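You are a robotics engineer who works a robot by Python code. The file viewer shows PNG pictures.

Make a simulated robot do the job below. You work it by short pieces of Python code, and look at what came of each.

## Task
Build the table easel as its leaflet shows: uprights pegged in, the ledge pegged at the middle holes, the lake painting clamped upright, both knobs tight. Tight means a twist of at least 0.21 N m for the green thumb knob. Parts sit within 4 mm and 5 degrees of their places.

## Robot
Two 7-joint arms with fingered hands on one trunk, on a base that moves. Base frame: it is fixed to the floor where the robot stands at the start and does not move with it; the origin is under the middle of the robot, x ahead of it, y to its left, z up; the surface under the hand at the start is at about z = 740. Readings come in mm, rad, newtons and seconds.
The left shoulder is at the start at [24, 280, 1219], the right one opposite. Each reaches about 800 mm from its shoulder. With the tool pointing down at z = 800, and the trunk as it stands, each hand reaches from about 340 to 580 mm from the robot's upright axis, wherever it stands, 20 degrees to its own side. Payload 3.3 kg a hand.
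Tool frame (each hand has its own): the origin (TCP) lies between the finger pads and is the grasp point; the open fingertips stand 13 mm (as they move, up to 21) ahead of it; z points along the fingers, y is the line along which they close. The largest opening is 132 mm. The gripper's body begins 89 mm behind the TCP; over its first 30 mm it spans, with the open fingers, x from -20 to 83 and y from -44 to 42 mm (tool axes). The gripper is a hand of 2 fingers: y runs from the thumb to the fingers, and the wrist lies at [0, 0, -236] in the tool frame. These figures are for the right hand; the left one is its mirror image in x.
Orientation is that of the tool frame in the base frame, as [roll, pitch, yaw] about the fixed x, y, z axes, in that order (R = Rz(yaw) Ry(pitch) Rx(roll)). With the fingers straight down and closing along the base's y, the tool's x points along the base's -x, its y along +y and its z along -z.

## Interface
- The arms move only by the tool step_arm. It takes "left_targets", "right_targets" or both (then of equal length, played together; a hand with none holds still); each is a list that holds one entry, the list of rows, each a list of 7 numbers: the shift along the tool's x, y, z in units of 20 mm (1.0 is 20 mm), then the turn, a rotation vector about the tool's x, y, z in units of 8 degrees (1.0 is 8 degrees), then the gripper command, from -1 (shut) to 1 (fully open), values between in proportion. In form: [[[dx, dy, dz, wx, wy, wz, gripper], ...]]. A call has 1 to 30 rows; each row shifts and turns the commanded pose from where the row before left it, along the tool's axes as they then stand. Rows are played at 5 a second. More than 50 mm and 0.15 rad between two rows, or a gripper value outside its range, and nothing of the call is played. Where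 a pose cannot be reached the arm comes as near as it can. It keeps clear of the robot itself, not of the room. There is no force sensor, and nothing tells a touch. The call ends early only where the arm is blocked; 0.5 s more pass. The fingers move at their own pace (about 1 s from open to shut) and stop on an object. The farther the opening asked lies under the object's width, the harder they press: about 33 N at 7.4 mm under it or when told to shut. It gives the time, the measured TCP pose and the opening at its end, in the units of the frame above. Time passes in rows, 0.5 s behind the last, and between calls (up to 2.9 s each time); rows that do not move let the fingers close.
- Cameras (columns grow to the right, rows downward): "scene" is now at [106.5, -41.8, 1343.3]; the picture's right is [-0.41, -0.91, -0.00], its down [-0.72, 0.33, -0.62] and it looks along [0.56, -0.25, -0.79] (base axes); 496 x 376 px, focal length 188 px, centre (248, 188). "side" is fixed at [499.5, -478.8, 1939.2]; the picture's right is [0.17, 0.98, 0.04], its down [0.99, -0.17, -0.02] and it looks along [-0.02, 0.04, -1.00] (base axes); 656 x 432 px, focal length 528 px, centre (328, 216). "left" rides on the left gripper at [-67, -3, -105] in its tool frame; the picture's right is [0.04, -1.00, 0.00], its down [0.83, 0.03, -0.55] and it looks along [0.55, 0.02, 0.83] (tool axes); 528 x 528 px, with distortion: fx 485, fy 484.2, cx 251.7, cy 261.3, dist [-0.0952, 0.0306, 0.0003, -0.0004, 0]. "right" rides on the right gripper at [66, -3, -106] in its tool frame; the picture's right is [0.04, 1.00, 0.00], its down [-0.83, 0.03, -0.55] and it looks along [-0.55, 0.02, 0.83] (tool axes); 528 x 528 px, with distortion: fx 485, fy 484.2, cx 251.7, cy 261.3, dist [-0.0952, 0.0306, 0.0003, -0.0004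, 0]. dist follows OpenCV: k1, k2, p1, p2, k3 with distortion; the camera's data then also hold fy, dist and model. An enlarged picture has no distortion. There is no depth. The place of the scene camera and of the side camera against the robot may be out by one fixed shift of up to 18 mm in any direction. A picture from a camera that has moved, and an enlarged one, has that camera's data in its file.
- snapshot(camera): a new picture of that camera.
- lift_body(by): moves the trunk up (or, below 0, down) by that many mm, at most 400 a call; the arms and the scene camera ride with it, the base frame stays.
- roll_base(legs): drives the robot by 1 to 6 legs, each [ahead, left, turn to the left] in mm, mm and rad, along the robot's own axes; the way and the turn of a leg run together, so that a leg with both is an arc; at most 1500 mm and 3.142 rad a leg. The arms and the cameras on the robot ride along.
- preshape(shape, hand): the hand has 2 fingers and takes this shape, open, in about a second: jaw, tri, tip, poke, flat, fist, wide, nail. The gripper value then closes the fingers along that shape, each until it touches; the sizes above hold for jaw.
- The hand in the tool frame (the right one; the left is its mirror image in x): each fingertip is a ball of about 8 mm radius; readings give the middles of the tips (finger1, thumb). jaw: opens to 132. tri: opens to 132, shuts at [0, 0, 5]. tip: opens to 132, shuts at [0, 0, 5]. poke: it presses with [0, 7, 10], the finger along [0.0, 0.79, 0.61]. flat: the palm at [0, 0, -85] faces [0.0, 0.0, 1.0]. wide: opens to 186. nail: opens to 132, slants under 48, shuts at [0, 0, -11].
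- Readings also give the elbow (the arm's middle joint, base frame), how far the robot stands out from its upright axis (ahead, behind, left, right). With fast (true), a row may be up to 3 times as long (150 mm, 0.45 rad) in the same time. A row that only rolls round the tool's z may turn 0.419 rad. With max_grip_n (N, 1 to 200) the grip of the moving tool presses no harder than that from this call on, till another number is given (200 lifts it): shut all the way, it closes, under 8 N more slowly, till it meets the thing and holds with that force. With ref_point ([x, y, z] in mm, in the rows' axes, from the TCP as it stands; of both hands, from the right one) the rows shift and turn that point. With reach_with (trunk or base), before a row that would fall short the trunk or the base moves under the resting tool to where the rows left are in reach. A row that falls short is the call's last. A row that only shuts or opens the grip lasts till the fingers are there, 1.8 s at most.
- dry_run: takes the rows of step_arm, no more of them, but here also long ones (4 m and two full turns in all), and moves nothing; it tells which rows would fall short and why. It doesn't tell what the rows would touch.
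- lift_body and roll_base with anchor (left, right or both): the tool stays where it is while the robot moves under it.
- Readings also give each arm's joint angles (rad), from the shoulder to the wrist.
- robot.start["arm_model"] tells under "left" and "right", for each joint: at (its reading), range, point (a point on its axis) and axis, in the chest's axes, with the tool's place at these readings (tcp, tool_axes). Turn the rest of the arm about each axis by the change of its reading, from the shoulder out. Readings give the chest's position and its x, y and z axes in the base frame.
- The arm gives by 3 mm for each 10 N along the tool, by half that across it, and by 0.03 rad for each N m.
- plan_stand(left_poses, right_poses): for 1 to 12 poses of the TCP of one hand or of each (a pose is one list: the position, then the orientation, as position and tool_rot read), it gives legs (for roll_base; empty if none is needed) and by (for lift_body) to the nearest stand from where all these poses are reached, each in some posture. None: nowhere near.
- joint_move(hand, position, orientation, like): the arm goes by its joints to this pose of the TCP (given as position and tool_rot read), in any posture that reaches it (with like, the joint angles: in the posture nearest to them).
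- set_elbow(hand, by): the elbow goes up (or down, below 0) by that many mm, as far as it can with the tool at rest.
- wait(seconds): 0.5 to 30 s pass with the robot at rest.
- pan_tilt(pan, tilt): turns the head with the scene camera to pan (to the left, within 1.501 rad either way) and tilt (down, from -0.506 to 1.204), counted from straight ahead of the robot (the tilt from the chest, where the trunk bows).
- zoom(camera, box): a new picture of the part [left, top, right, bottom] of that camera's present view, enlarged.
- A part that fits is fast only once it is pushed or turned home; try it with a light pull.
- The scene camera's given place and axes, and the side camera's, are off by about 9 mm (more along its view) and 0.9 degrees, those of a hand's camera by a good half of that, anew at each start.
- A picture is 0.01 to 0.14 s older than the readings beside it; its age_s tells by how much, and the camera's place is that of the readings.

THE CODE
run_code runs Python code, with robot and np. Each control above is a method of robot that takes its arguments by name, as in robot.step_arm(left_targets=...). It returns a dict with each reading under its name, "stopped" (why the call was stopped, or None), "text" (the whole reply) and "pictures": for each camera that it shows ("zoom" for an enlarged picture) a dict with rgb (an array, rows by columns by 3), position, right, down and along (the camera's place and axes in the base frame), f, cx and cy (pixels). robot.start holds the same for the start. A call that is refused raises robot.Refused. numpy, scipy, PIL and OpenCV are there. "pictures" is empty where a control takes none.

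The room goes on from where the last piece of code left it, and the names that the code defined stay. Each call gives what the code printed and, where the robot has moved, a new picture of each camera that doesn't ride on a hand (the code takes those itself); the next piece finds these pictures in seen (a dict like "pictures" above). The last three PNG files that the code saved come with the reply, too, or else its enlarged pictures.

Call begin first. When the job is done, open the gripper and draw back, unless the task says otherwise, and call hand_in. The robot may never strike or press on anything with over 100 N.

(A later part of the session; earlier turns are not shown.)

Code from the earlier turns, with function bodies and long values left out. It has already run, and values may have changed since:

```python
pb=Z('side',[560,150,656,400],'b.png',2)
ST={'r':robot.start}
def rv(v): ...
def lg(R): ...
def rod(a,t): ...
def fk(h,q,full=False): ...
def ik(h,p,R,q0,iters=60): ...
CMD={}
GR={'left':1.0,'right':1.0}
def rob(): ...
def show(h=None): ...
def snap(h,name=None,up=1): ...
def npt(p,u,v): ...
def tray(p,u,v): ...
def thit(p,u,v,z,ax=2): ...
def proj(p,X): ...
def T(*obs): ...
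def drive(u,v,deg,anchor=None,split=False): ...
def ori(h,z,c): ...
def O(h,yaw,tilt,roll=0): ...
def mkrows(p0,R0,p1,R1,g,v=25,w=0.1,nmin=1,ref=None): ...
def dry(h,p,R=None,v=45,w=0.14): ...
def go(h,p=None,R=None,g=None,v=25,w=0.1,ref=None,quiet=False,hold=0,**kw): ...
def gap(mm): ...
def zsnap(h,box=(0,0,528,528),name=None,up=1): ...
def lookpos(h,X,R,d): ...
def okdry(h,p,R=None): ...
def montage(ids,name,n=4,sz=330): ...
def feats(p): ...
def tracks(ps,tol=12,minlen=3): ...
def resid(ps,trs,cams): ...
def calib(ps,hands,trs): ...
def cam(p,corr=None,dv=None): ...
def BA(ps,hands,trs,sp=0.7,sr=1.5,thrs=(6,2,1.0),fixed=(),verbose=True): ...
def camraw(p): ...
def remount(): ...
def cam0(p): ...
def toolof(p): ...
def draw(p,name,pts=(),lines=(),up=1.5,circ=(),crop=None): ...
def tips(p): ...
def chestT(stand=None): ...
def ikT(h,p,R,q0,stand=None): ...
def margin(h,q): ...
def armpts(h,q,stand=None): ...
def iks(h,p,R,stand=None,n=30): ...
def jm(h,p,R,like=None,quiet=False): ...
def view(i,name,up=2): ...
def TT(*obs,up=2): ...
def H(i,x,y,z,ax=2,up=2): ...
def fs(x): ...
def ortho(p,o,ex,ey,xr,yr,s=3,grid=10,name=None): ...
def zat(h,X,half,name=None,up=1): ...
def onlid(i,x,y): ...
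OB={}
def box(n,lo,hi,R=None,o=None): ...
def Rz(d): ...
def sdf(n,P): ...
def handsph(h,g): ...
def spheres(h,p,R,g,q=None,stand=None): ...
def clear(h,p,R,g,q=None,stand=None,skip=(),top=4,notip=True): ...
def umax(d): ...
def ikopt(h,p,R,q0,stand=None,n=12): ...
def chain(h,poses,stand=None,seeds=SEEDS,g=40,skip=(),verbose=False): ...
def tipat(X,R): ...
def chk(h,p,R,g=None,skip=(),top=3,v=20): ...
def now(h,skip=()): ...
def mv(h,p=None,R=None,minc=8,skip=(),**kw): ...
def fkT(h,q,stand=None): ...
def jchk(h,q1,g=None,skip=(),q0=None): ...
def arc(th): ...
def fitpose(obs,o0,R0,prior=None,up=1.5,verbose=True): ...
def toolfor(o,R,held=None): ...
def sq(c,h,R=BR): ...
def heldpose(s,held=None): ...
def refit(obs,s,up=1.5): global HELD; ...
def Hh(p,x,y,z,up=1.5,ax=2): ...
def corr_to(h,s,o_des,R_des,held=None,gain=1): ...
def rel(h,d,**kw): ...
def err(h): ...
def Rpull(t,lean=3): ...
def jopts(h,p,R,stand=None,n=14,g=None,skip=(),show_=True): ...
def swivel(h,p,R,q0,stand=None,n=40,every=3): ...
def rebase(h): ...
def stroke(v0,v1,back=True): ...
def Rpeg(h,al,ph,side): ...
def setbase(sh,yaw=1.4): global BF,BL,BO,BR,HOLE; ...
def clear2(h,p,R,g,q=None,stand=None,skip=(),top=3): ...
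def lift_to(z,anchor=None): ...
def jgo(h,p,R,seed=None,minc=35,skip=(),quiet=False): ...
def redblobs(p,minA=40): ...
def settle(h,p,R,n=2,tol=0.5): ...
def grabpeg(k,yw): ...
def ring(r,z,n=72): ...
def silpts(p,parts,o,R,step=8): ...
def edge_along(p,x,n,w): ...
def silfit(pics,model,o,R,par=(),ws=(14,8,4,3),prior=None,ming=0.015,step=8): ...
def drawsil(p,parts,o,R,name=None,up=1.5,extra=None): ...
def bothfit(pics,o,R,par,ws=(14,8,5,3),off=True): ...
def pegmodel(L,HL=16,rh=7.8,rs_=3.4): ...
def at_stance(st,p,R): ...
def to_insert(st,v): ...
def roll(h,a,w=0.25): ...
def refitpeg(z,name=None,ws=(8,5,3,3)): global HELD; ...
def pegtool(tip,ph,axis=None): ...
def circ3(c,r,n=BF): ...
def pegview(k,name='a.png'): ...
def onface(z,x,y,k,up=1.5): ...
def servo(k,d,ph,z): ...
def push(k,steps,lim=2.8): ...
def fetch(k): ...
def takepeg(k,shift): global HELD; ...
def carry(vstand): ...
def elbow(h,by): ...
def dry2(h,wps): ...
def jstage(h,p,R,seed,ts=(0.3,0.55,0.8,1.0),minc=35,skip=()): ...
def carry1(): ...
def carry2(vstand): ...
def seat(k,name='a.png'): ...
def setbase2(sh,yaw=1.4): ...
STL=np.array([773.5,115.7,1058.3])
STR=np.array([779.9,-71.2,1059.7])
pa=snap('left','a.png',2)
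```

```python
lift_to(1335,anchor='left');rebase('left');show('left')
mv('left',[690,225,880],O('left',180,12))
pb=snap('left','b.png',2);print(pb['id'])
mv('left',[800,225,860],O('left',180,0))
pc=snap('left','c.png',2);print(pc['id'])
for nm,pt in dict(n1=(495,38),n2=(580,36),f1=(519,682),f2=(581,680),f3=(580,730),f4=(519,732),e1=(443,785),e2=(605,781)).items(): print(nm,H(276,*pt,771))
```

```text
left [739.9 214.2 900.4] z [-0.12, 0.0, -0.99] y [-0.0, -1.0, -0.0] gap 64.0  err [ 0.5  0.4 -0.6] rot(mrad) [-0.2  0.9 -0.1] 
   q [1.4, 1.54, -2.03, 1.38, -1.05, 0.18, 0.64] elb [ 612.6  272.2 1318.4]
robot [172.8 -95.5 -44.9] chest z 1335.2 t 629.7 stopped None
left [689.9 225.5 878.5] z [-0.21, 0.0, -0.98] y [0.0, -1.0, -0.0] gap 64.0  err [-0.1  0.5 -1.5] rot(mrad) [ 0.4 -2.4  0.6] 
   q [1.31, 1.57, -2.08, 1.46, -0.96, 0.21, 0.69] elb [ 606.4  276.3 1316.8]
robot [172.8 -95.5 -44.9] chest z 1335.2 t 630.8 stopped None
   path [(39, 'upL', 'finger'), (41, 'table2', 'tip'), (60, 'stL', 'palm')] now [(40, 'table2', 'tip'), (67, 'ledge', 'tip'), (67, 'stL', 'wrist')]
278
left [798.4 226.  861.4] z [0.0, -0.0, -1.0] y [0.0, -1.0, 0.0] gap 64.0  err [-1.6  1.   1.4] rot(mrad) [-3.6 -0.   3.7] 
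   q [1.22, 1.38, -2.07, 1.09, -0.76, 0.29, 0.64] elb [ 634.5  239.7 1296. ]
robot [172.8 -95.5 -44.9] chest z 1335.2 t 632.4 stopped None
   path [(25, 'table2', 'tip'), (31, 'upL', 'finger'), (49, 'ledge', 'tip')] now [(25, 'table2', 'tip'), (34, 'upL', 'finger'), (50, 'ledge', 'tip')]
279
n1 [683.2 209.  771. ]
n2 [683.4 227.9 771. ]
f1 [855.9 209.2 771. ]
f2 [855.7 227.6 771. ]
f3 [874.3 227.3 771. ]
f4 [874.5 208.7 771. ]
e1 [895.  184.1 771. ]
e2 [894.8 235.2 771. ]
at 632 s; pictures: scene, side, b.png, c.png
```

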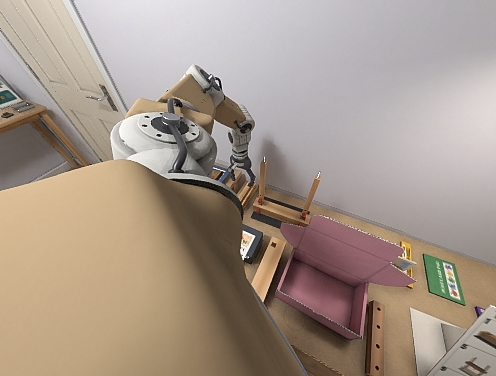

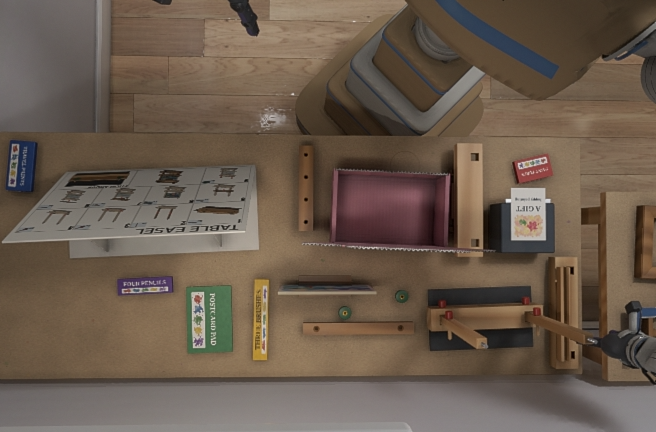

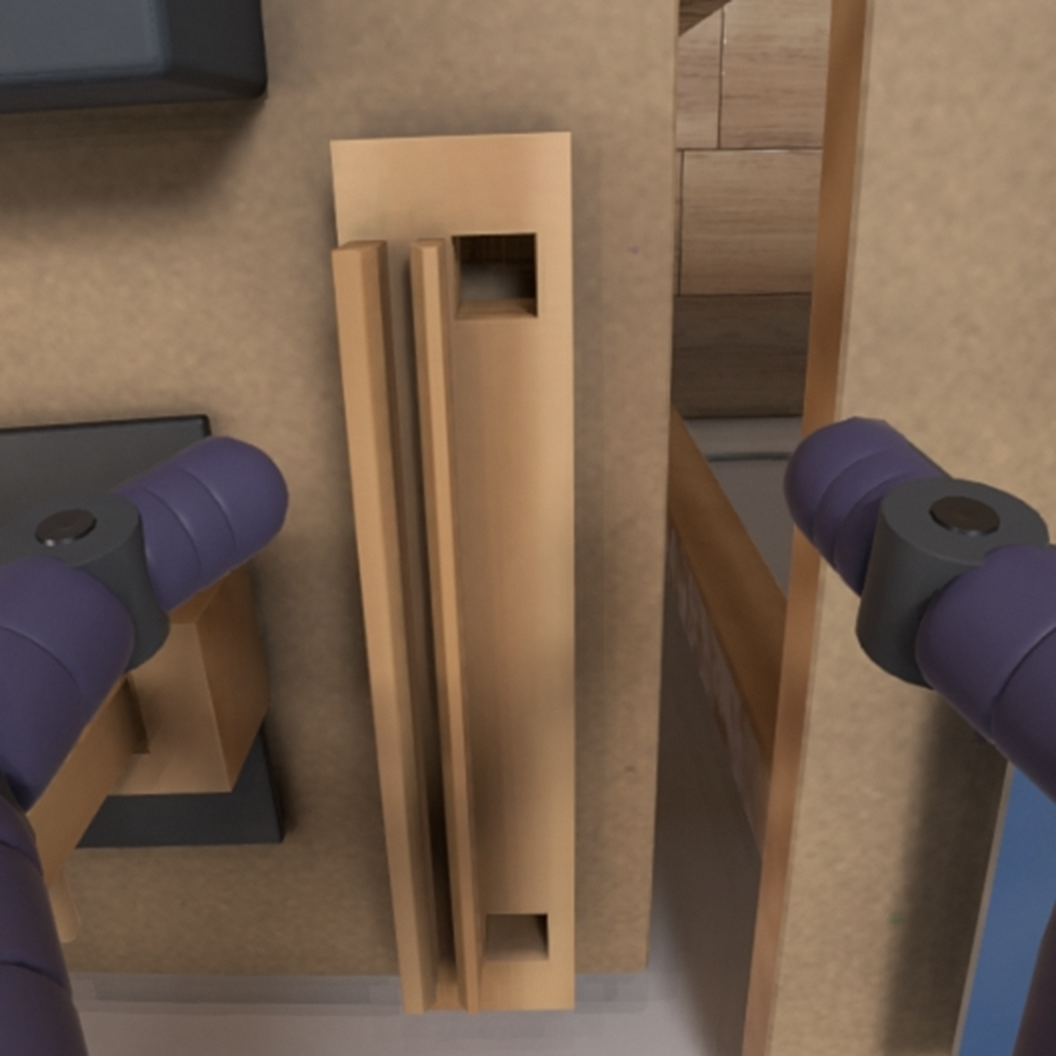

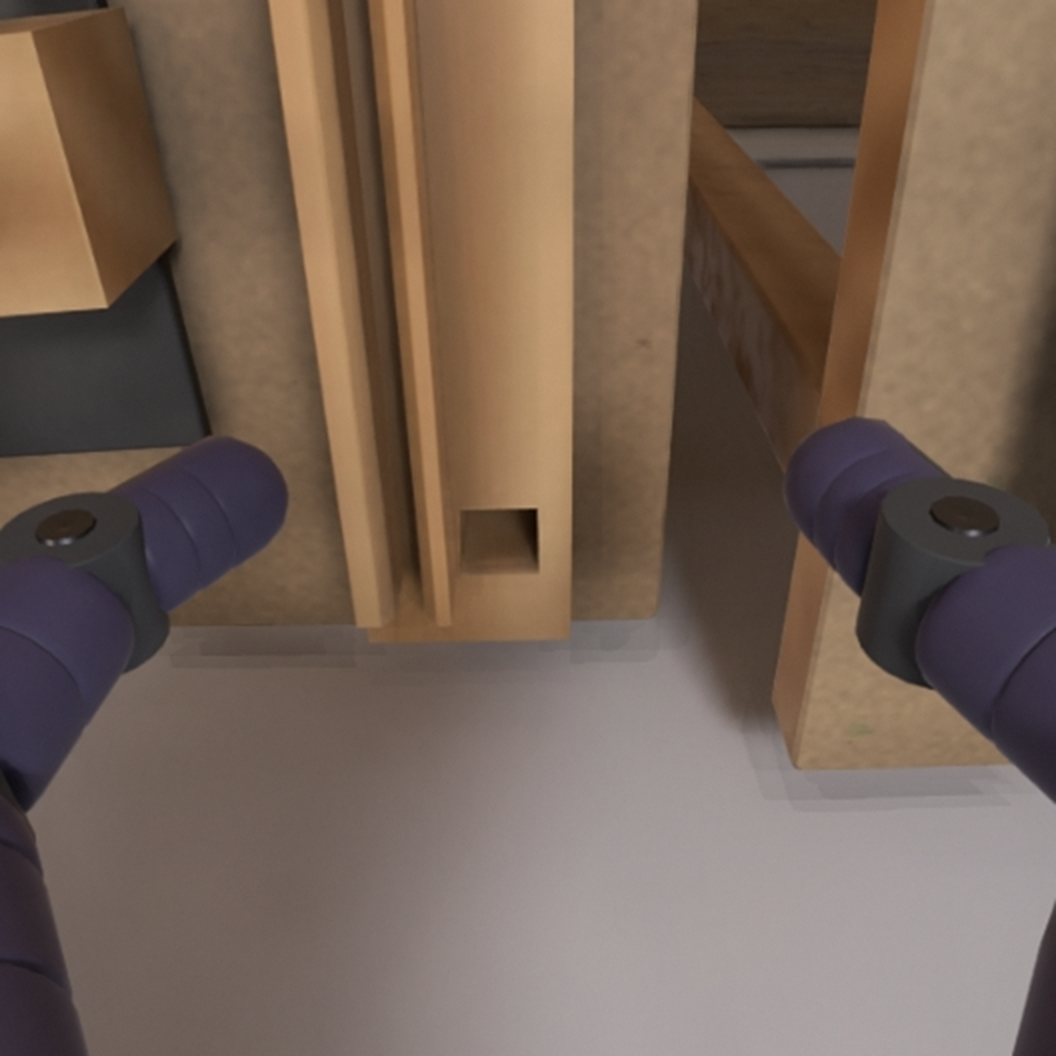

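```python
D=dict(
 f1=[(276,519,682),(278,486,914),(279,461,510)],
 f2=[(276,581,680),(278,548,913),(279,538,509)],
 f3=[(276,580,730),(278,549,958),(279,538,572)],
 f4=[(276,519,732),(278,486,959),(279,461,574)],
 n1=[(276,495,38),(278,457,319)],
 n2=[(276,580,36),(278,538,317)],
 e2=[(276,605,781),(278,574,1009),(279,570,638)],
 e1=[(276,443,785),(279,369,643)],
 r1a=[(278,404,1013),(279,357,627)], r1b=[(278,422,1013),(279,381,626)],
 r2a=[(278,468,1012),(279,437,626),(276,501,771)], r2b=[(278,479,1012),(279,450,626),(276,513,770)])
for k,o in D.items(): print(k,*TT(*o))
for nm,pt in dict(c1=(330,141),c2=(571,131),h1=(452,236),h2=(536,233),h3=(538,317),h4=(457,319),rb1=(386,241),rb2=(411,241),rb3=(444,239)).items(): print(nm,H(278,*pt,770))
for z in (780,784,788):
    print(z,[H(278,*pt,z)[:2] for pt in [(332,250),(363,249),(422,247),(442,246)]])
```

```text
f1 [855.5 209.3 771.9] [0.2 0.1 0.1]
f2 [855.5 227.4 771.9] [0.4 0.2 0.4]
f3 [874.8 227.3 770.6] [0.1 0.4 0.4]
f4 [874.8 208.5 770.7] [0.2 0.2 0.4]
n1 [683.4 209.4 774.4] [0.4 0.4]
n2 [683.5 227.7 774.7] [0. 0.]
e2 [892.8 234.9 773.8] [0.4 0.2 0.4]
e1 [891.7 184.5 775.4] [0.5 0.5]
r1a [874.3 185.8 791. ] [0.3 0.3]
r1b [874.1 191.1 791.1] [0.1 0.1]
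r2a [873.6 203.9 791.1] [0.4 0.7 0.9]
r2b [872.6 207.1 792. ] [0.4 0.9 0.9]
c1 [645.  184.1 770. ]
c2 [644.8 235.6 770. ]
h1 [665.9 209.3 770. ]
h2 [665.8 227.7 770. ]
h3 [684.3 227.7 770. ]
h4 [684.2 209.5 770. ]
rb1 [666.5 194.7 770. ]
rb2 [666.7 200.2 770. ]
rb3 [666.5 207.5 770. ]
780 [array([667. , 184.5]), array([667.1, 191.1]), array([667.1, 203.5]), array([667. , 207.8])]
784 [array([666.7, 185.2]), array([666.7, 191.7]), array([666.7, 203.9]), array([666.7, 208.1])]
788 [array([666.3, 186. ]), array([666.3, 192.3]), array([666.4, 204.3]), array([666.3, 208.4])]
at 632 s; pictures: none, as the robot has not moved
```

```python
LC=np.array([769.8,209.8,764.])
Rg=O('left',180,7)
box('ledge',[645,184.2,740],[894.7,235.5,772]);box('ledger',[666,184.5,772],[874,208,790])
go('left',g=gap(62),quiet=True)
print(chk('left',tipat(LC+[0,0,60],Rg),Rg))
mv('left',tipat(LC+[0,0,50],Rg),Rg,minc=3)
s=settle('left',tipat(LC+[0,0,50],Rg),Rg)
print(chk('left',tipat(LC,Rg),Rg,top=5), toolof(s)[0], CMD['left'][0])
draw(s,'a.png',pts=[LC+[0,25.6,8],LC+[0,-25.6,8]],lines=[[LC+[-125,-25.6,8],LC+[125,-25.6,8],LC+[125,25.6,8],LC+[-125,25.6,8]]],circ=[(LC+[0,39,0],8),(LC+[0,-39,0],8)],up=2);
```

```text
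[(16, 'upL', 'finger'), (24, 'table2', 'tip'), (27, 'peguL', 'finger')]
left [769.5 209.9 817.5] z [-0.12, 0.0, -0.99] y [0.0, -1.0, -0.0] gap 62.0  err [-0.9  0.1 -1.5] rot(mrad) [ 0.6 -3.2  2.6] 
   q [1.06, 1.22, -2.08, 0.95, -0.7, 0.43, 0.71] elb [ 644.1  203.5 1264.6]
robot [172.8 -95.5 -44.9] chest z 1335.2 t 634.3 stopped None
   path [(16, 'upL', 'finger'), (19, 'ledger', 'tip'), (23, 'table2', 'tip')] now [(16, 'upL', 'finger'), (18, 'ledger', 'tip'), (22, 'table2', 'finger')]
[(-2, 'stL', 'wrist'), (-2, 'upL', 'wrist'), (3, 'base', 'finger'), (5, 'ledge', 'tip'), (5, 'ledger', 'tip')] [771.  210.4 818.6] [770.6 210.4 819.1]
at 635 s; pictures: scene, side, a.png
```

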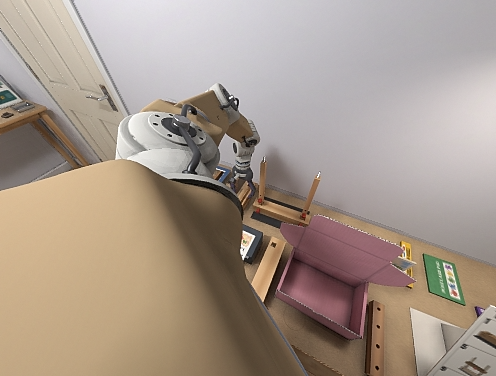

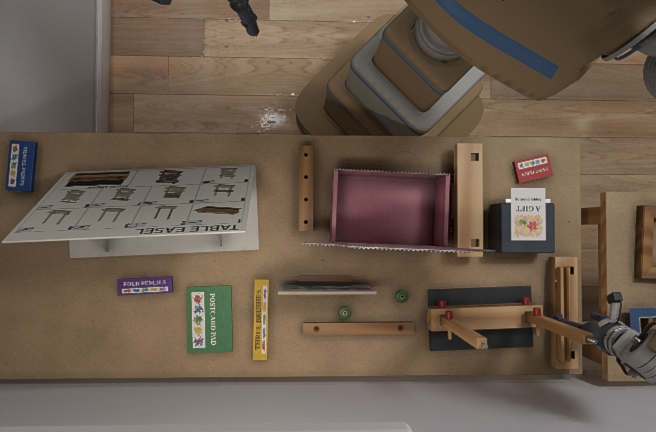

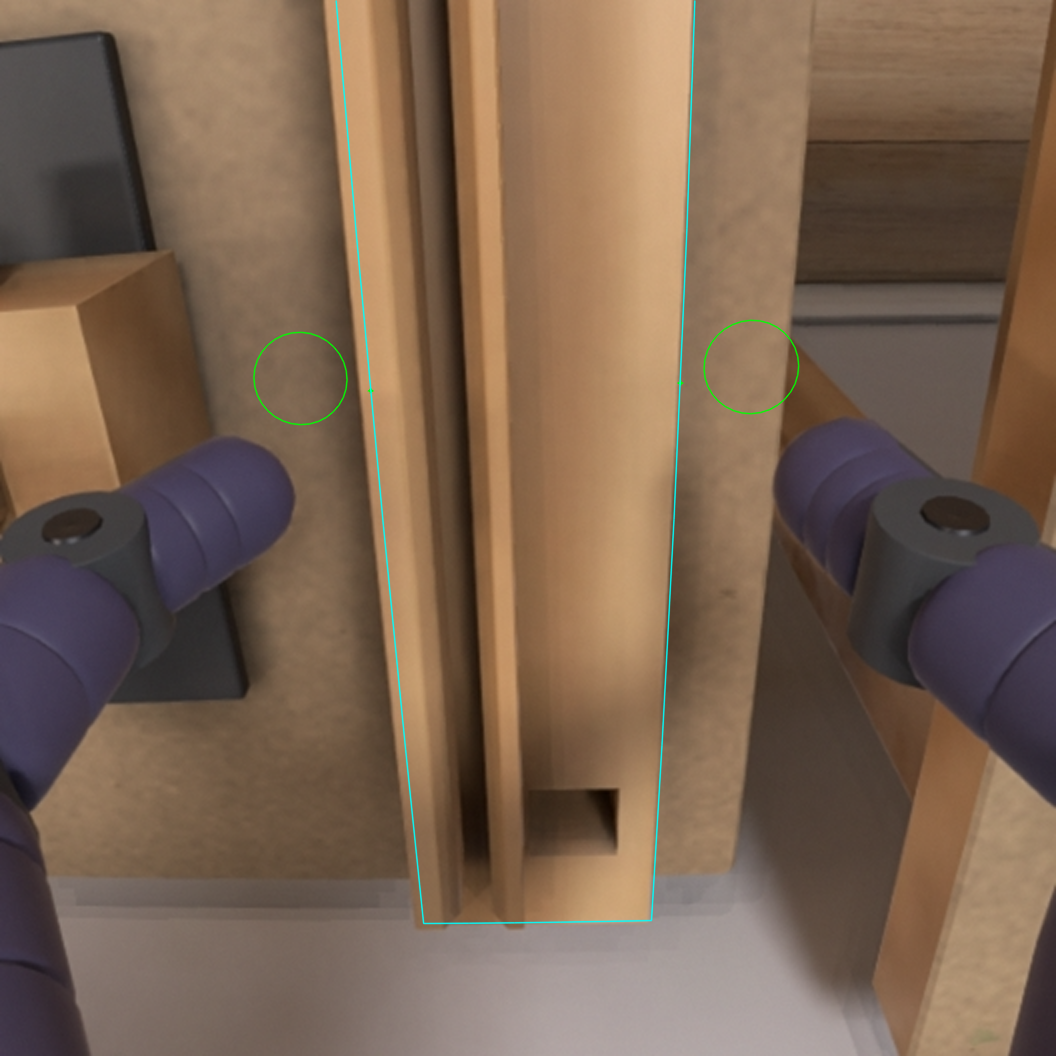

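```python
q=np.array(ST['r']['left_joint angles']);u_,v_,d_=rob()
pg=tipat(LC,Rg)
for cz in (1335,1300,1260):
    qq,e=ik('left',*(lambda c,Rc:(Rc.T@(pg-c),Rc.T@Rg))(*chestT((u_,v_,d_,cz))),q,40)
    P,r,k=spheres('left',pg,Rg,62,qq,(u_,v_,d_,cz));d=np.minimum(sdf('upL',P),sdf('stL',P))-r
    print(cz,np.round(qq,2),[(np.round(P[i]).tolist(),r[i],round(d[i])) for i in np.argsort(d)[:3]])
s=zat('side',[770,200,1050],60,'a.png',1.5)
```

```text
1335 [ 0.8  1.  -2.1  0.6 -0.5  0.6  0.8] [([763.0, 169.0, 1054.0], np.float64(47.0), 0), ([778.0, 182.0, 1065.0], np.float64(47.0), 15), ([776.0, 153.0, 812.0], np.float64(11.0), 16)]
1300 [ 1.   1.2 -2.1  0.8 -0.7  0.5  0.7] [([771.0, 171.0, 1060.0], np.float64(47.0), 4), ([776.0, 153.0, 812.0], np.float64(11.0), 16), ([785.0, 185.0, 1068.0], np.float64(47.0), 19)]
1260 [ 1.2  1.3 -2.1  1.  -0.8  0.4  0.7] [([777.0, 173.0, 1064.0], np.float64(47.0), 5), ([776.0, 153.0, 812.0], np.float64(11.0), 16), ([774.0, 156.0, 802.0], np.float64(10.333333333333334), 20)]
at 635 s; pictures: a.png
```

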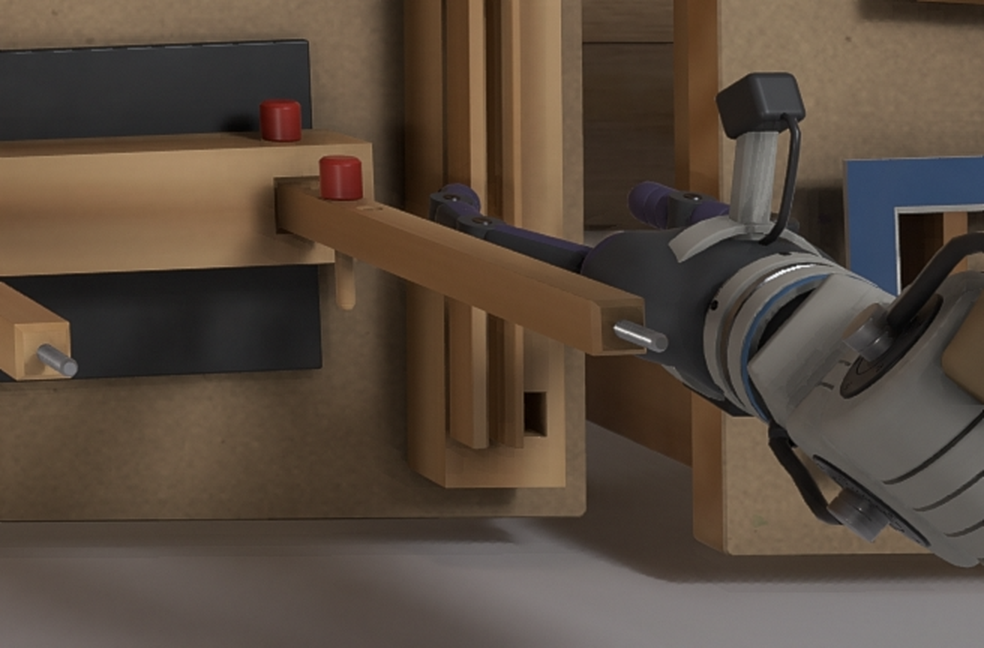

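```python
def nullscan(h,p,R,q,stand,n=8,st=0.15):
    c,Rc=chestT(stand);pl=Rc.T@(np.array(p,float)-c);Rl=Rc.T@R;q,e=ik(h,pl,Rl,q,40);out=[q]
    for sg in(1,-1):
        qq=q.copy();prev=None
        for i in range(n):
            pp,RR,P,A=fk(h,qq,True);J=np.r_[np.cross(A,pp-P).T,300*A.T];nv=np.linalg.svd(J)[2][-1]
            if prev is None: nv*=sg*np.sign(nv[0])
            elif nv@prev<0: nv=-nv
            prev=nv;q2,e=ik(h,pl,Rl,qq+nv*st,10)
            if e>1: break
            qq=q2
            out.append(qq) if sg>0 else out.insert(0,qq)
    return out
for cz in (1335,1270):
  for qq in nullscan('left',pg,Rg,q,(u_,v_,d_,cz),n=6,st=0.25):
    P,r,k=spheres('left',pg,Rg,62,qq,(u_,v_,d_,cz));d=(np.minimum(sdf('upL',P),sdf('stL',P))-r)[k>=6]
    print(cz,np.round(qq,2).tolist(),round(d.min()),'elbow',np.round(P[k==7][-1]).tolist(),'wall',round((sdf('wall',P)-r).min()))
```

```text
1335 [0.69, 0.77, -1.87, 0.06, -0.79, 0.79, 0.46] -21 elbow [615.0, 121.0, 1155.0] wall 79
1335 [0.69, 0.77, -1.87, 0.06, -0.79, 0.79, 0.46] -21 elbow [615.0, 121.0, 1155.0] wall 79
1335 [0.71, 0.82, -1.81, 0.15, -0.82, 0.7, 0.42] -18 elbow [622.0, 129.0, 1165.0] wall 79
1335 [0.72, 0.89, -1.76, 0.29, -0.82, 0.61, 0.44] -12 elbow [628.0, 143.0, 1178.0] wall 79
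1335 [0.74, 0.95, -1.82, 0.44, -0.75, 0.58, 0.54] -7 elbow [632.0, 157.0, 1190.0] wall 80
1335 [0.79, 0.99, -1.95, 0.55, -0.64, 0.59, 0.67] -4 elbow [635.0, 165.0, 1200.0] wall 81
1335 [0.84, 1.01, -2.1, 0.62, -0.53, 0.61, 0.8] 0 elbow [638.0, 168.0, 1207.0] wall 83
1335 [0.89, 1.02, -2.25, 0.67, -0.4, 0.62, 0.92] 6 elbow [641.0, 169.0, 1213.0] wall 85
1335 [0.94, 1.01, -2.41, 0.71, -0.27, 0.63, 1.05] 12 elbow [643.0, 168.0, 1218.0] wall 87
1335 [0.97, 1.0, -2.54, 0.73, -0.16, 0.64, 1.16] 18 elbow [645.0, 166.0, 1220.0] wall 89
1335 [0.97, 1.0, -2.53, 0.73, -0.17, 0.64, 1.15] 17 elbow [645.0, 166.0, 1220.0] wall 89
1335 [0.97, 1.0, -2.53, 0.73, -0.16, 0.64, 1.15] 17 elbow [645.0, 166.0, 1220.0] wall 89
1335 [0.97, 1.0, -2.53, 0.73, -0.16, 0.64, 1.15] 17 elbow [645.0, 166.0, 1220.0] wall 89
1270 [0.54, 1.18, -0.95, 0.74, -1.2, 0.06, 0.22] 23 elbow [630.0, 215.0, 1166.0] wall 76
1270 [0.62, 1.21, -1.14, 0.79, -1.14, 0.15, 0.31] 16 elbow [632.0, 216.0, 1173.0] wall 76
1270 [0.7, 1.23, -1.32, 0.84, -1.07, 0.22, 0.39] 11 elbow [635.0, 216.0, 1181.0] wall 77
1270 [0.8, 1.25, -1.52, 0.88, -1.0, 0.28, 0.46] 8 elbow [637.0, 216.0, 1188.0] wall 79
1270 [0.91, 1.25, -1.71, 0.92, -0.93, 0.33, 0.54] 6 elbow [640.0, 215.0, 1195.0] wall 80
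1270 [1.01, 1.26, -1.9, 0.95, -0.85, 0.37, 0.61] 5 elbow [643.0, 213.0, 1201.0] wall 80
1270 [1.12, 1.25, -2.09, 0.98, -0.77, 0.41, 0.68] 5 elbow [646.0, 210.0, 1208.0] wall 81
1270 [1.23, 1.24, -2.27, 1.02, -0.68, 0.45, 0.76] 6 elbow [649.0, 206.0, 1214.0] wall 82
1270 [1.32, 1.22, -2.46, 1.04, -0.58, 0.48, 0.85] 8 elbow [652.0, 202.0, 1220.0] wall 84
1270 [1.36, 1.21, -2.53, 1.05, -0.53, 0.49, 0.88] 10 elbow [654.0, 199.0, 1222.0] wall 84
1270 [1.35, 1.21, -2.53, 1.05, -0.54, 0.49, 0.88] 9 elbow [654.0, 200.0, 1222.0] wall 84
1270 [1.35, 1.21, -2.53, 1.05, -0.54, 0.49, 0.88] 9 elbow [654.0, 200.0, 1222.0] wall 84
1270 [1.35, 1.21, -2.53, 1.05, -0.54, 0.49, 0.88] 9 elbow [654.0, 200.0, 1222.0] wall 84
at 635 s; pictures: none, as the robot has not moved
```

```python
lift_to(1280,anchor='left');rebase('left')
Rg=rv([np.radians(-2),0,0])@O('left',180,7);print(Rg[:,2])
pg=tipat(LC,Rg)
mv('left',pg+[0,0,45],Rg,minc=3,quiet=True)
s=settle('left',pg+[0,0,45],Rg);off=CMD['left'][0]-(pg+[0,0,45])
print(chk('left',pg+off,CMD['left'][1],top=6))
mv('left',pg+off+[0,0,20],minc=2,v=12,quiet=True);show('left')
mv('left',pg+off,minc=2,v=8)
s=snap('left');print(toolof(s)[0]-pg)
draw(s,'a.png',lines=[[LC+[-125,-25.6,8],LC+[125,-25.6,8],LC+[125,25.6,8],LC+[-125,25.6,8]]],up=1.5);
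s2=zat('side',[770,180,900],75,'b.png',1.5)
```

```text
[-0.1 -0.  -1. ]
[(4, 'base', 'finger'), (5, 'ledge', 'tip'), (6, 'ledger', 'tip'), (10, 'table2', 'finger'), (14, 'stL', 'wrist'), (16, 'upL', 'wrist')]
left [770.  210.7 788.4] z [-0.12, -0.04, -0.99] y [-0.01, -1.0, 0.04] gap 62.0  err [-0.3  0.9 -1.3] rot(mrad) [ 0.9  0.9 -4.2] 
   q [1.17, 1.31, -2.1, 1.04, -0.75, 0.42, 0.66] elb [ 639.6  221.3 1230.1]
robot [172.8 -95.5 -44.9] chest z 1281.8 t 639.6 stopped None
left [769.6 210.2 767.9] z [-0.12, -0.04, -0.99] y [-0.0, -1.0, 0.04] gap 62.0  err [-0.7  0.3 -1.8] rot(mrad) [-0.1 -3.1 -1.1] 
   q [1.08, 1.25, -2.09, 0.96, -0.67, 0.46, 0.69] elb [ 645.8  211.7 1212.6]
robot [172.8 -95.5 -44.9] chest z 1281.8 t 640.6 stopped None
   path [(4, 'base', 'finger'), (5, 'ledge', 'tip'), (7, 'ledger', 'tip')] now [(4, 'base', 'finger'), (5, 'ledge', 'tip'), (7, 'ledger', 'tip')]
[-0.  -0.4 -0.5]
at 641 s; pictures: scene, side, a.png, b.png
```

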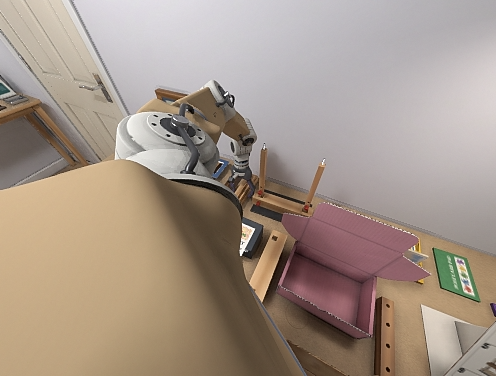

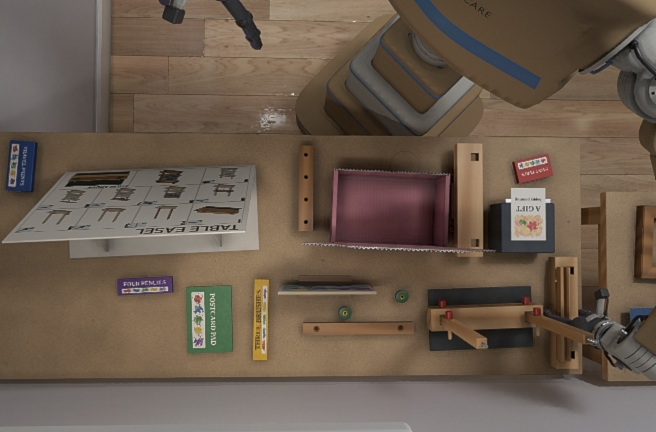

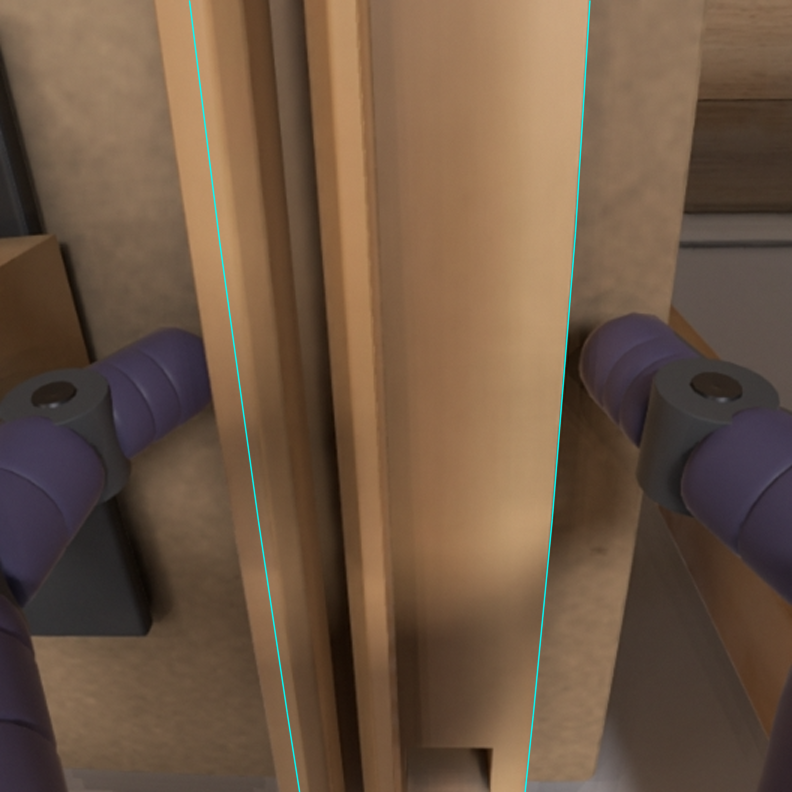

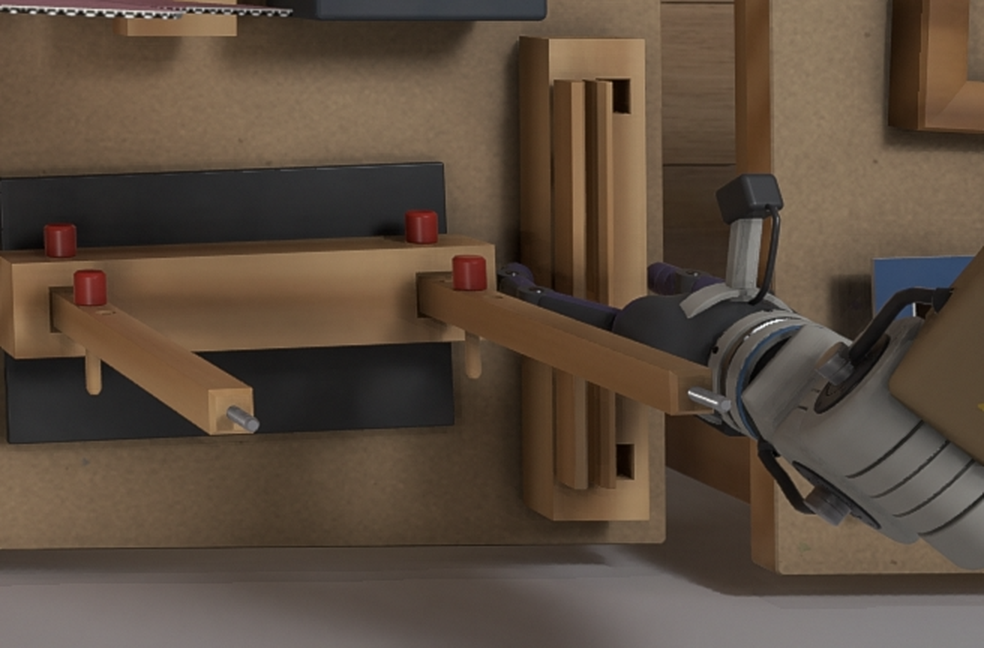

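```python
go('left',g=-1,hold=4,max_grip_n=30)
s0=snap('left')
tp,tR=toolof(s0)
# ledge frame: x = back (toward the holes), y = along, z up; origin at middle of top face
LR0=Rz(90);LO0=np.array([769.8,209.8,772.])
HELD=(tR.T@(LO0-tp),tR.T@LR0)
def ledge_lines(o,R):
    f=lambda P:[o+R@np.array(p,float) for p in P]
    L=[f([(-25.6,-125,0),(25.6,-125,0),(25.6,125,0),(-25.6,125,0),(-25.6,-125,0)]),f([(-25.6,-125,-32),(25.6,-125,-32),(25.6,125,-32),(-25.6,125,-32),(-25.6,-125,-32)])]
    for y in(-95,95): L.append(f([(8.6+a*9.3,y+b*9.3,0) for a,b in((1,1),(1,-1),(-1,-1),(-1,1),(1,1))]))
    L.append(f([(-25.6,-104,18),(-18.5,-104,18),(-18.5,104,18),(-25.6,104,18),(-25.6,-104,18)]))
    L.append(f([(-6,-104,18),(-1.8,-104,18),(-1.8,104,18),(-6,104,18),(-6,-104,18)]))
    return L
rel('left',[0,0,12],v=4,quiet=True);rel('left',[0,6,28],v=8)
s=snap('left');o,R=heldpose(s);draw(s,'a.png',lines=ledge_lines(o,R),up=1.5)
s2=zat('side',[770,200,800],60);draw(s2,'b.png',lines=ledge_lines(o,R),up=1.5);print(o)
```

```text
left [770.  210.1 767.5] z [-0.12, -0.03, -0.99] y [-0.01, -1.0, 0.04] gap 45.5  err [-0.3  0.3 -2.2] rot(mrad) [ 2.8 -4.1 -3.4] 
   q [1.08, 1.25, -2.09, 0.96, -0.67, 0.46, 0.7] elb [ 645.8  211.7 1212.6]
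robot [172.8 -95.5 -44.9] chest z 1281.8 t 643.1 stopped None
left [769.8 214.4 808.4] z [-0.12, -0.03, -0.99] y [-0.01, -1.0, 0.04] gap 45.5  err [-0.5 -1.5 -1.3] rot(mrad) [ 2.8 -4.1 -3.4] 
   q [1.24, 1.38, -2.07, 1.1, -0.85, 0.38, 0.61] elb [ 634.1  233.6 1242.5]
robot [172.8 -95.5 -44.9] chest z 1281.8 t 645.7 stopped None
[769.1 214.5 812.9]
at 646 s; pictures: scene, side, a.png, b.png
```

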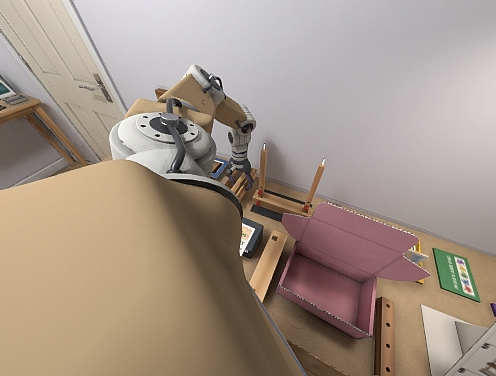

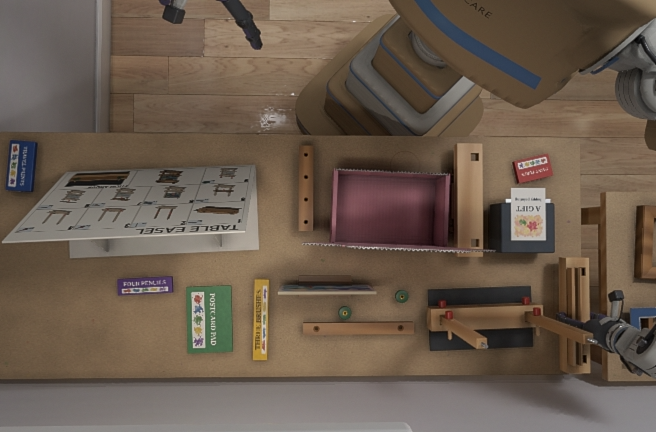

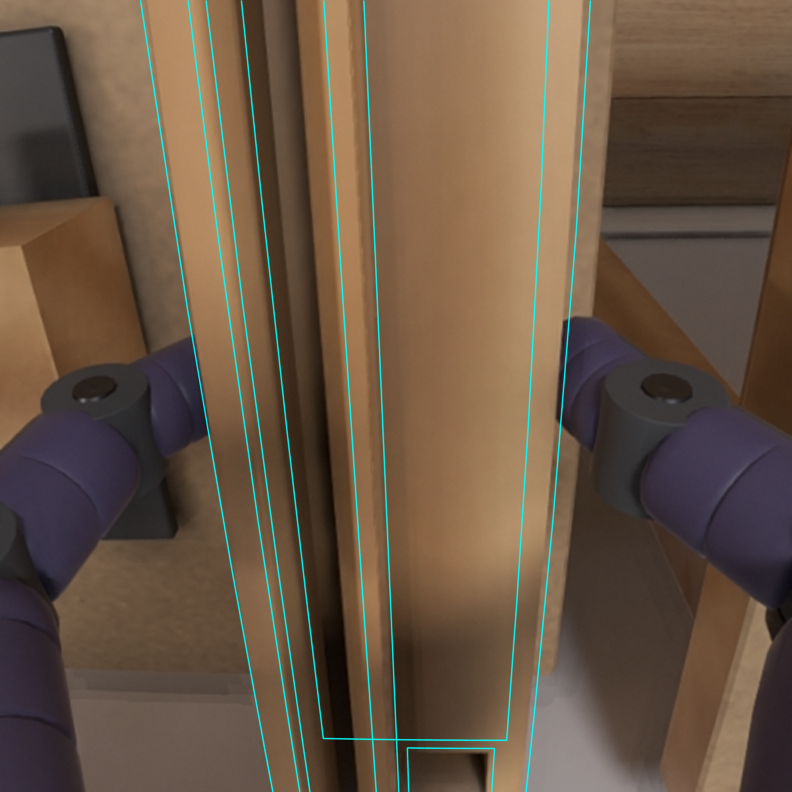

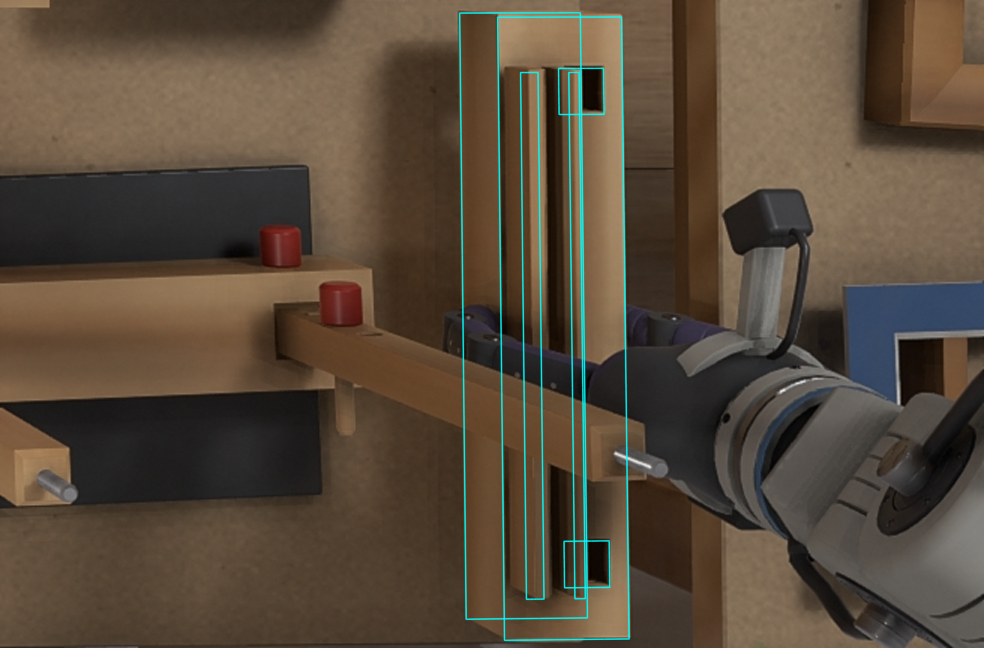

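```python
del OB['ledge'],OB['ledger']
mv('left',[765,222,900],v=20,quiet=True)
lift_to(1470);rebase('left');show('left')
print(dry2('left',[([765,222,1105],CMD['left'][1])]))
```

```text
left [ 764.7  221.6 1087.3] z [-0.12, -0.04, -0.99] y [-0.01, -1.0, 0.04] gap 45.5  err [-0.2  0.7  0.4] rot(mrad) [ 1.1 -0.2  0.6] 
   q [1.52, 1.57, -1.88, 1.26, -1.31, 0.2, 0.46] elb [ 609.6  276.5 1460.2]
robot [172.8 -95.5 -44.9] chest z 1466.8 t 650.1 stopped None
every row is in reach
at 650 s; pictures: scene, side
```

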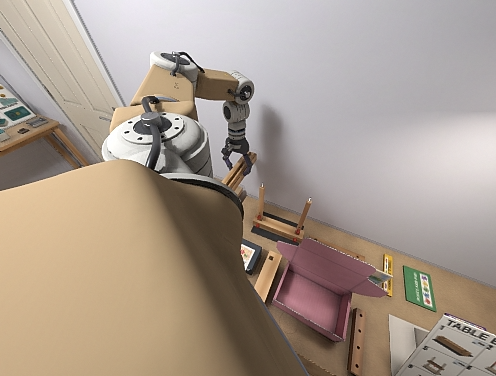

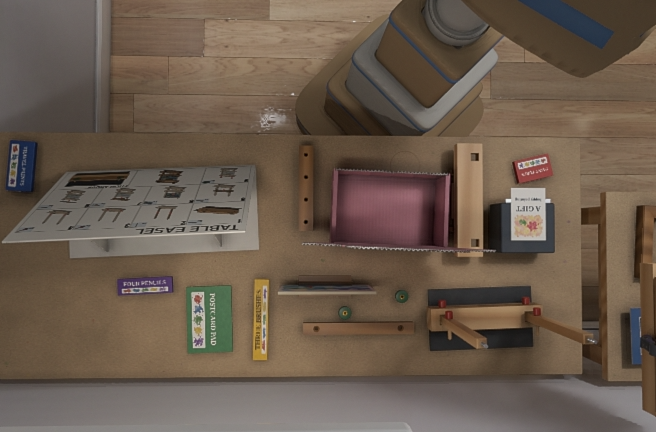

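```python
def ledge_tool(zb,dx=0,dy=0,yaw=1.9,mid=(776.7,22.3)):
    R=Rz(yaw);o=np.array([mid[0],mid[1],zb+32])+R@np.array([-8.6+dx,dy,0]);return toolfor(o,R)
p1,R1=ledge_tool(1082)
print(p1,dry2('left',[([765,222,1112],CMD['left'][1]),(p1,R1)]))
mv('left',[765,222,1112],v=15,quiet=True)
mv('left',p1,R1,v=15,w=0.08)
s=snap('left');o,R=heldpose(s);print(o,np.degrees(lg(R)))
draw(s,'a.png',lines=ledge_lines(o,R),pts=[STL,STR],up=1.5)
s2=zat('side',[770,22,1080],75);draw(s2,'b.png',lines=ledge_lines(o,R),pts=[STL,STR],up=1.5);
```

```text
[ 767.9   21.  1110. ] every row is in reach
left [ 768.6   20.9 1109.7] z [-0.04, 0.12, -0.99] y [-1.0, -0.03, 0.03] gap 45.4  err [ 0.8 -0.1 -0.3] rot(mrad) [ 3.1 -3.6  3.2] 
   q [1.68, 1.08, -2.0, 1.49, -1.36, 0.06, -0.35] elb [ 673.4  148.3 1478.1]
robot [172.8 -95.5 -44.9] chest z 1471.4 t 655.4 stopped None
   path [(37, 'stL', 'tip'), (63, 'upL', 'tip'), (76, 'wall', 'wrist')] now [(92, 'wall', 'wrist'), (95, 'stR', 'tip'), (96, 'stL', 'tip')]
[ 769.9   21.4 1114. ] [ 0.2 -0.2  2.1]
at 655 s; pictures: scene, side, a.png, b.png
```

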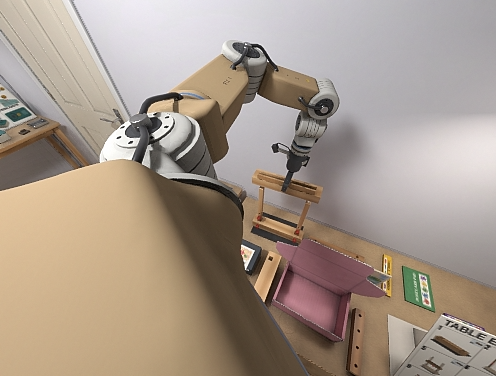

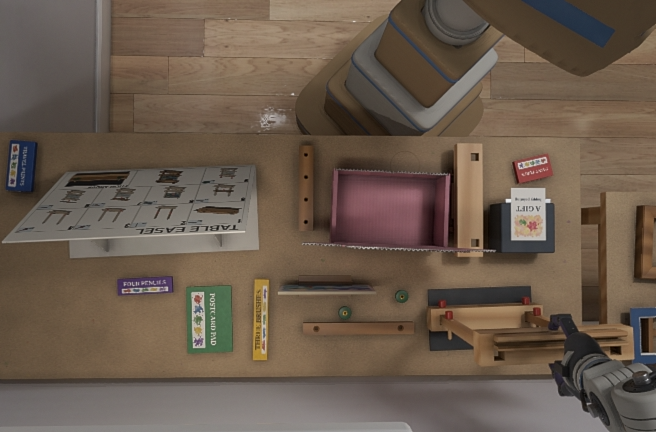

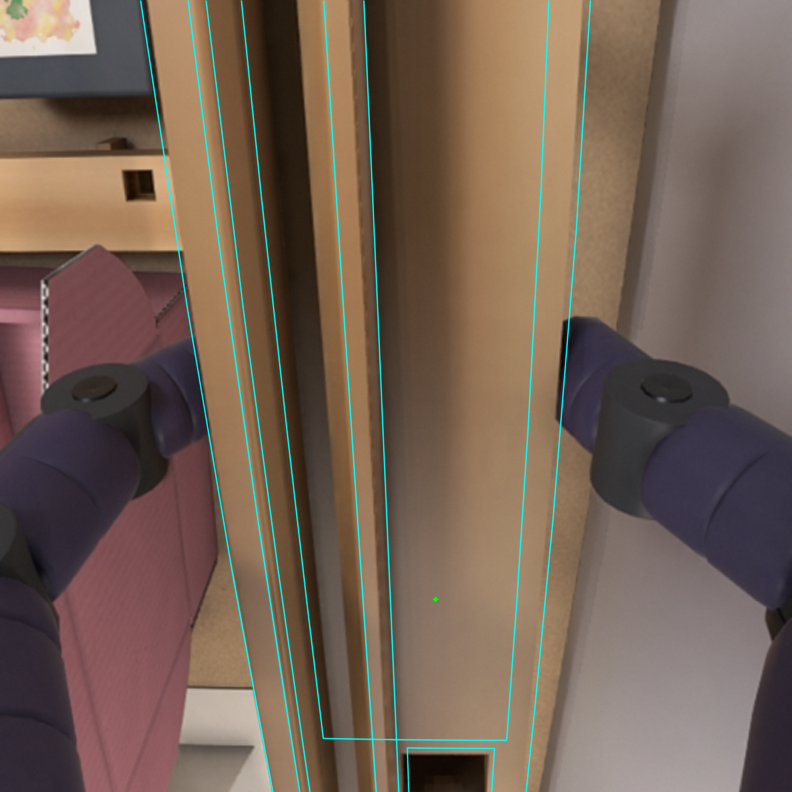

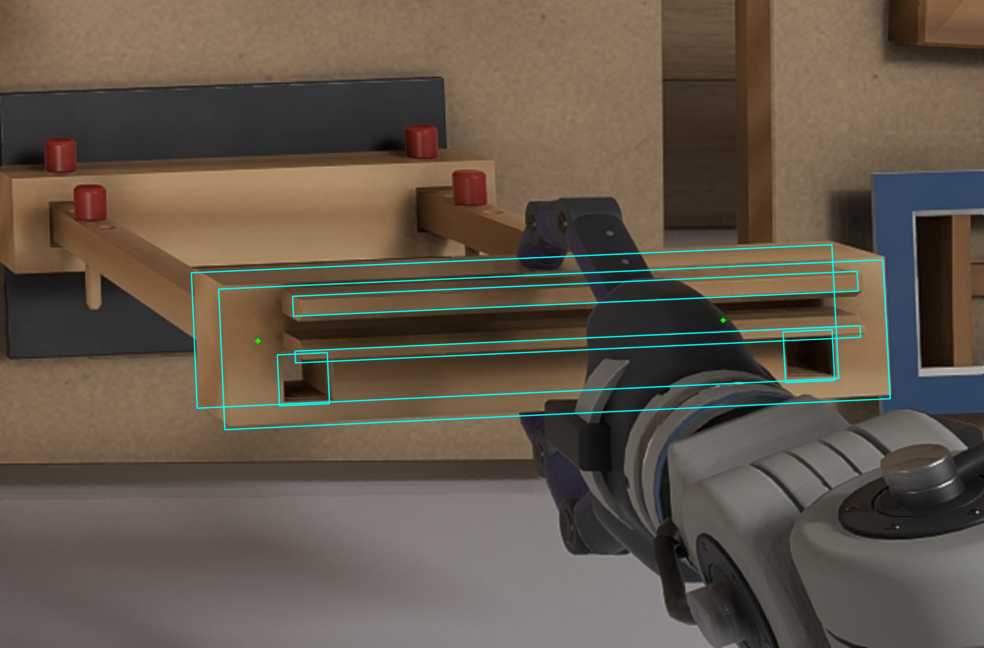

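```python
p1,R1=ledge_tool(1064);go('left',p1,R1,v=9,quiet=True)
p1,R1=ledge_tool(1040);go('left',p1,R1,v=6)
s=snap('left');o,R=heldpose(s);print(o,np.degrees(lg(R)))
sa=zat('side',[777,-72,1060],22,'a.png',1.5)
sb=zat('side',[774,116,1060],22,'b.png',1.5)
sc=snap('scene');print(sc.keys())
sc=zsnap('scene',(235,160,335,236),'c.png',2)
print(sa['id'],sb['id'],sc['id'])
```

```text
left [ 769.    21.9 1067.2] z [-0.04, 0.11, -0.99] y [-1.0, -0.03, 0.04] gap 45.3  err [ 1.2  1.  -0.8] rot(mrad) [-0.   0.3  5.7] 
   q [1.57, 1.04, -2.02, 1.42, -1.24, 0.05, -0.37] elb [ 672.5  140.1 1458.9]
robot [172.8 -95.5 -44.9] chest z 1471.5 t 657.5 stopped None
[ 769.2   22.8 1071.6] [ 0.  -0.   2.2]
dict_keys(['position', 'right', 'down', 'along', 'f', 'cx', 'cy', 'age_s', 'rgb', 'hand', 'id'])
297 298 300
at 658 s; pictures: scene, side, a.png, b.png, c.png
```

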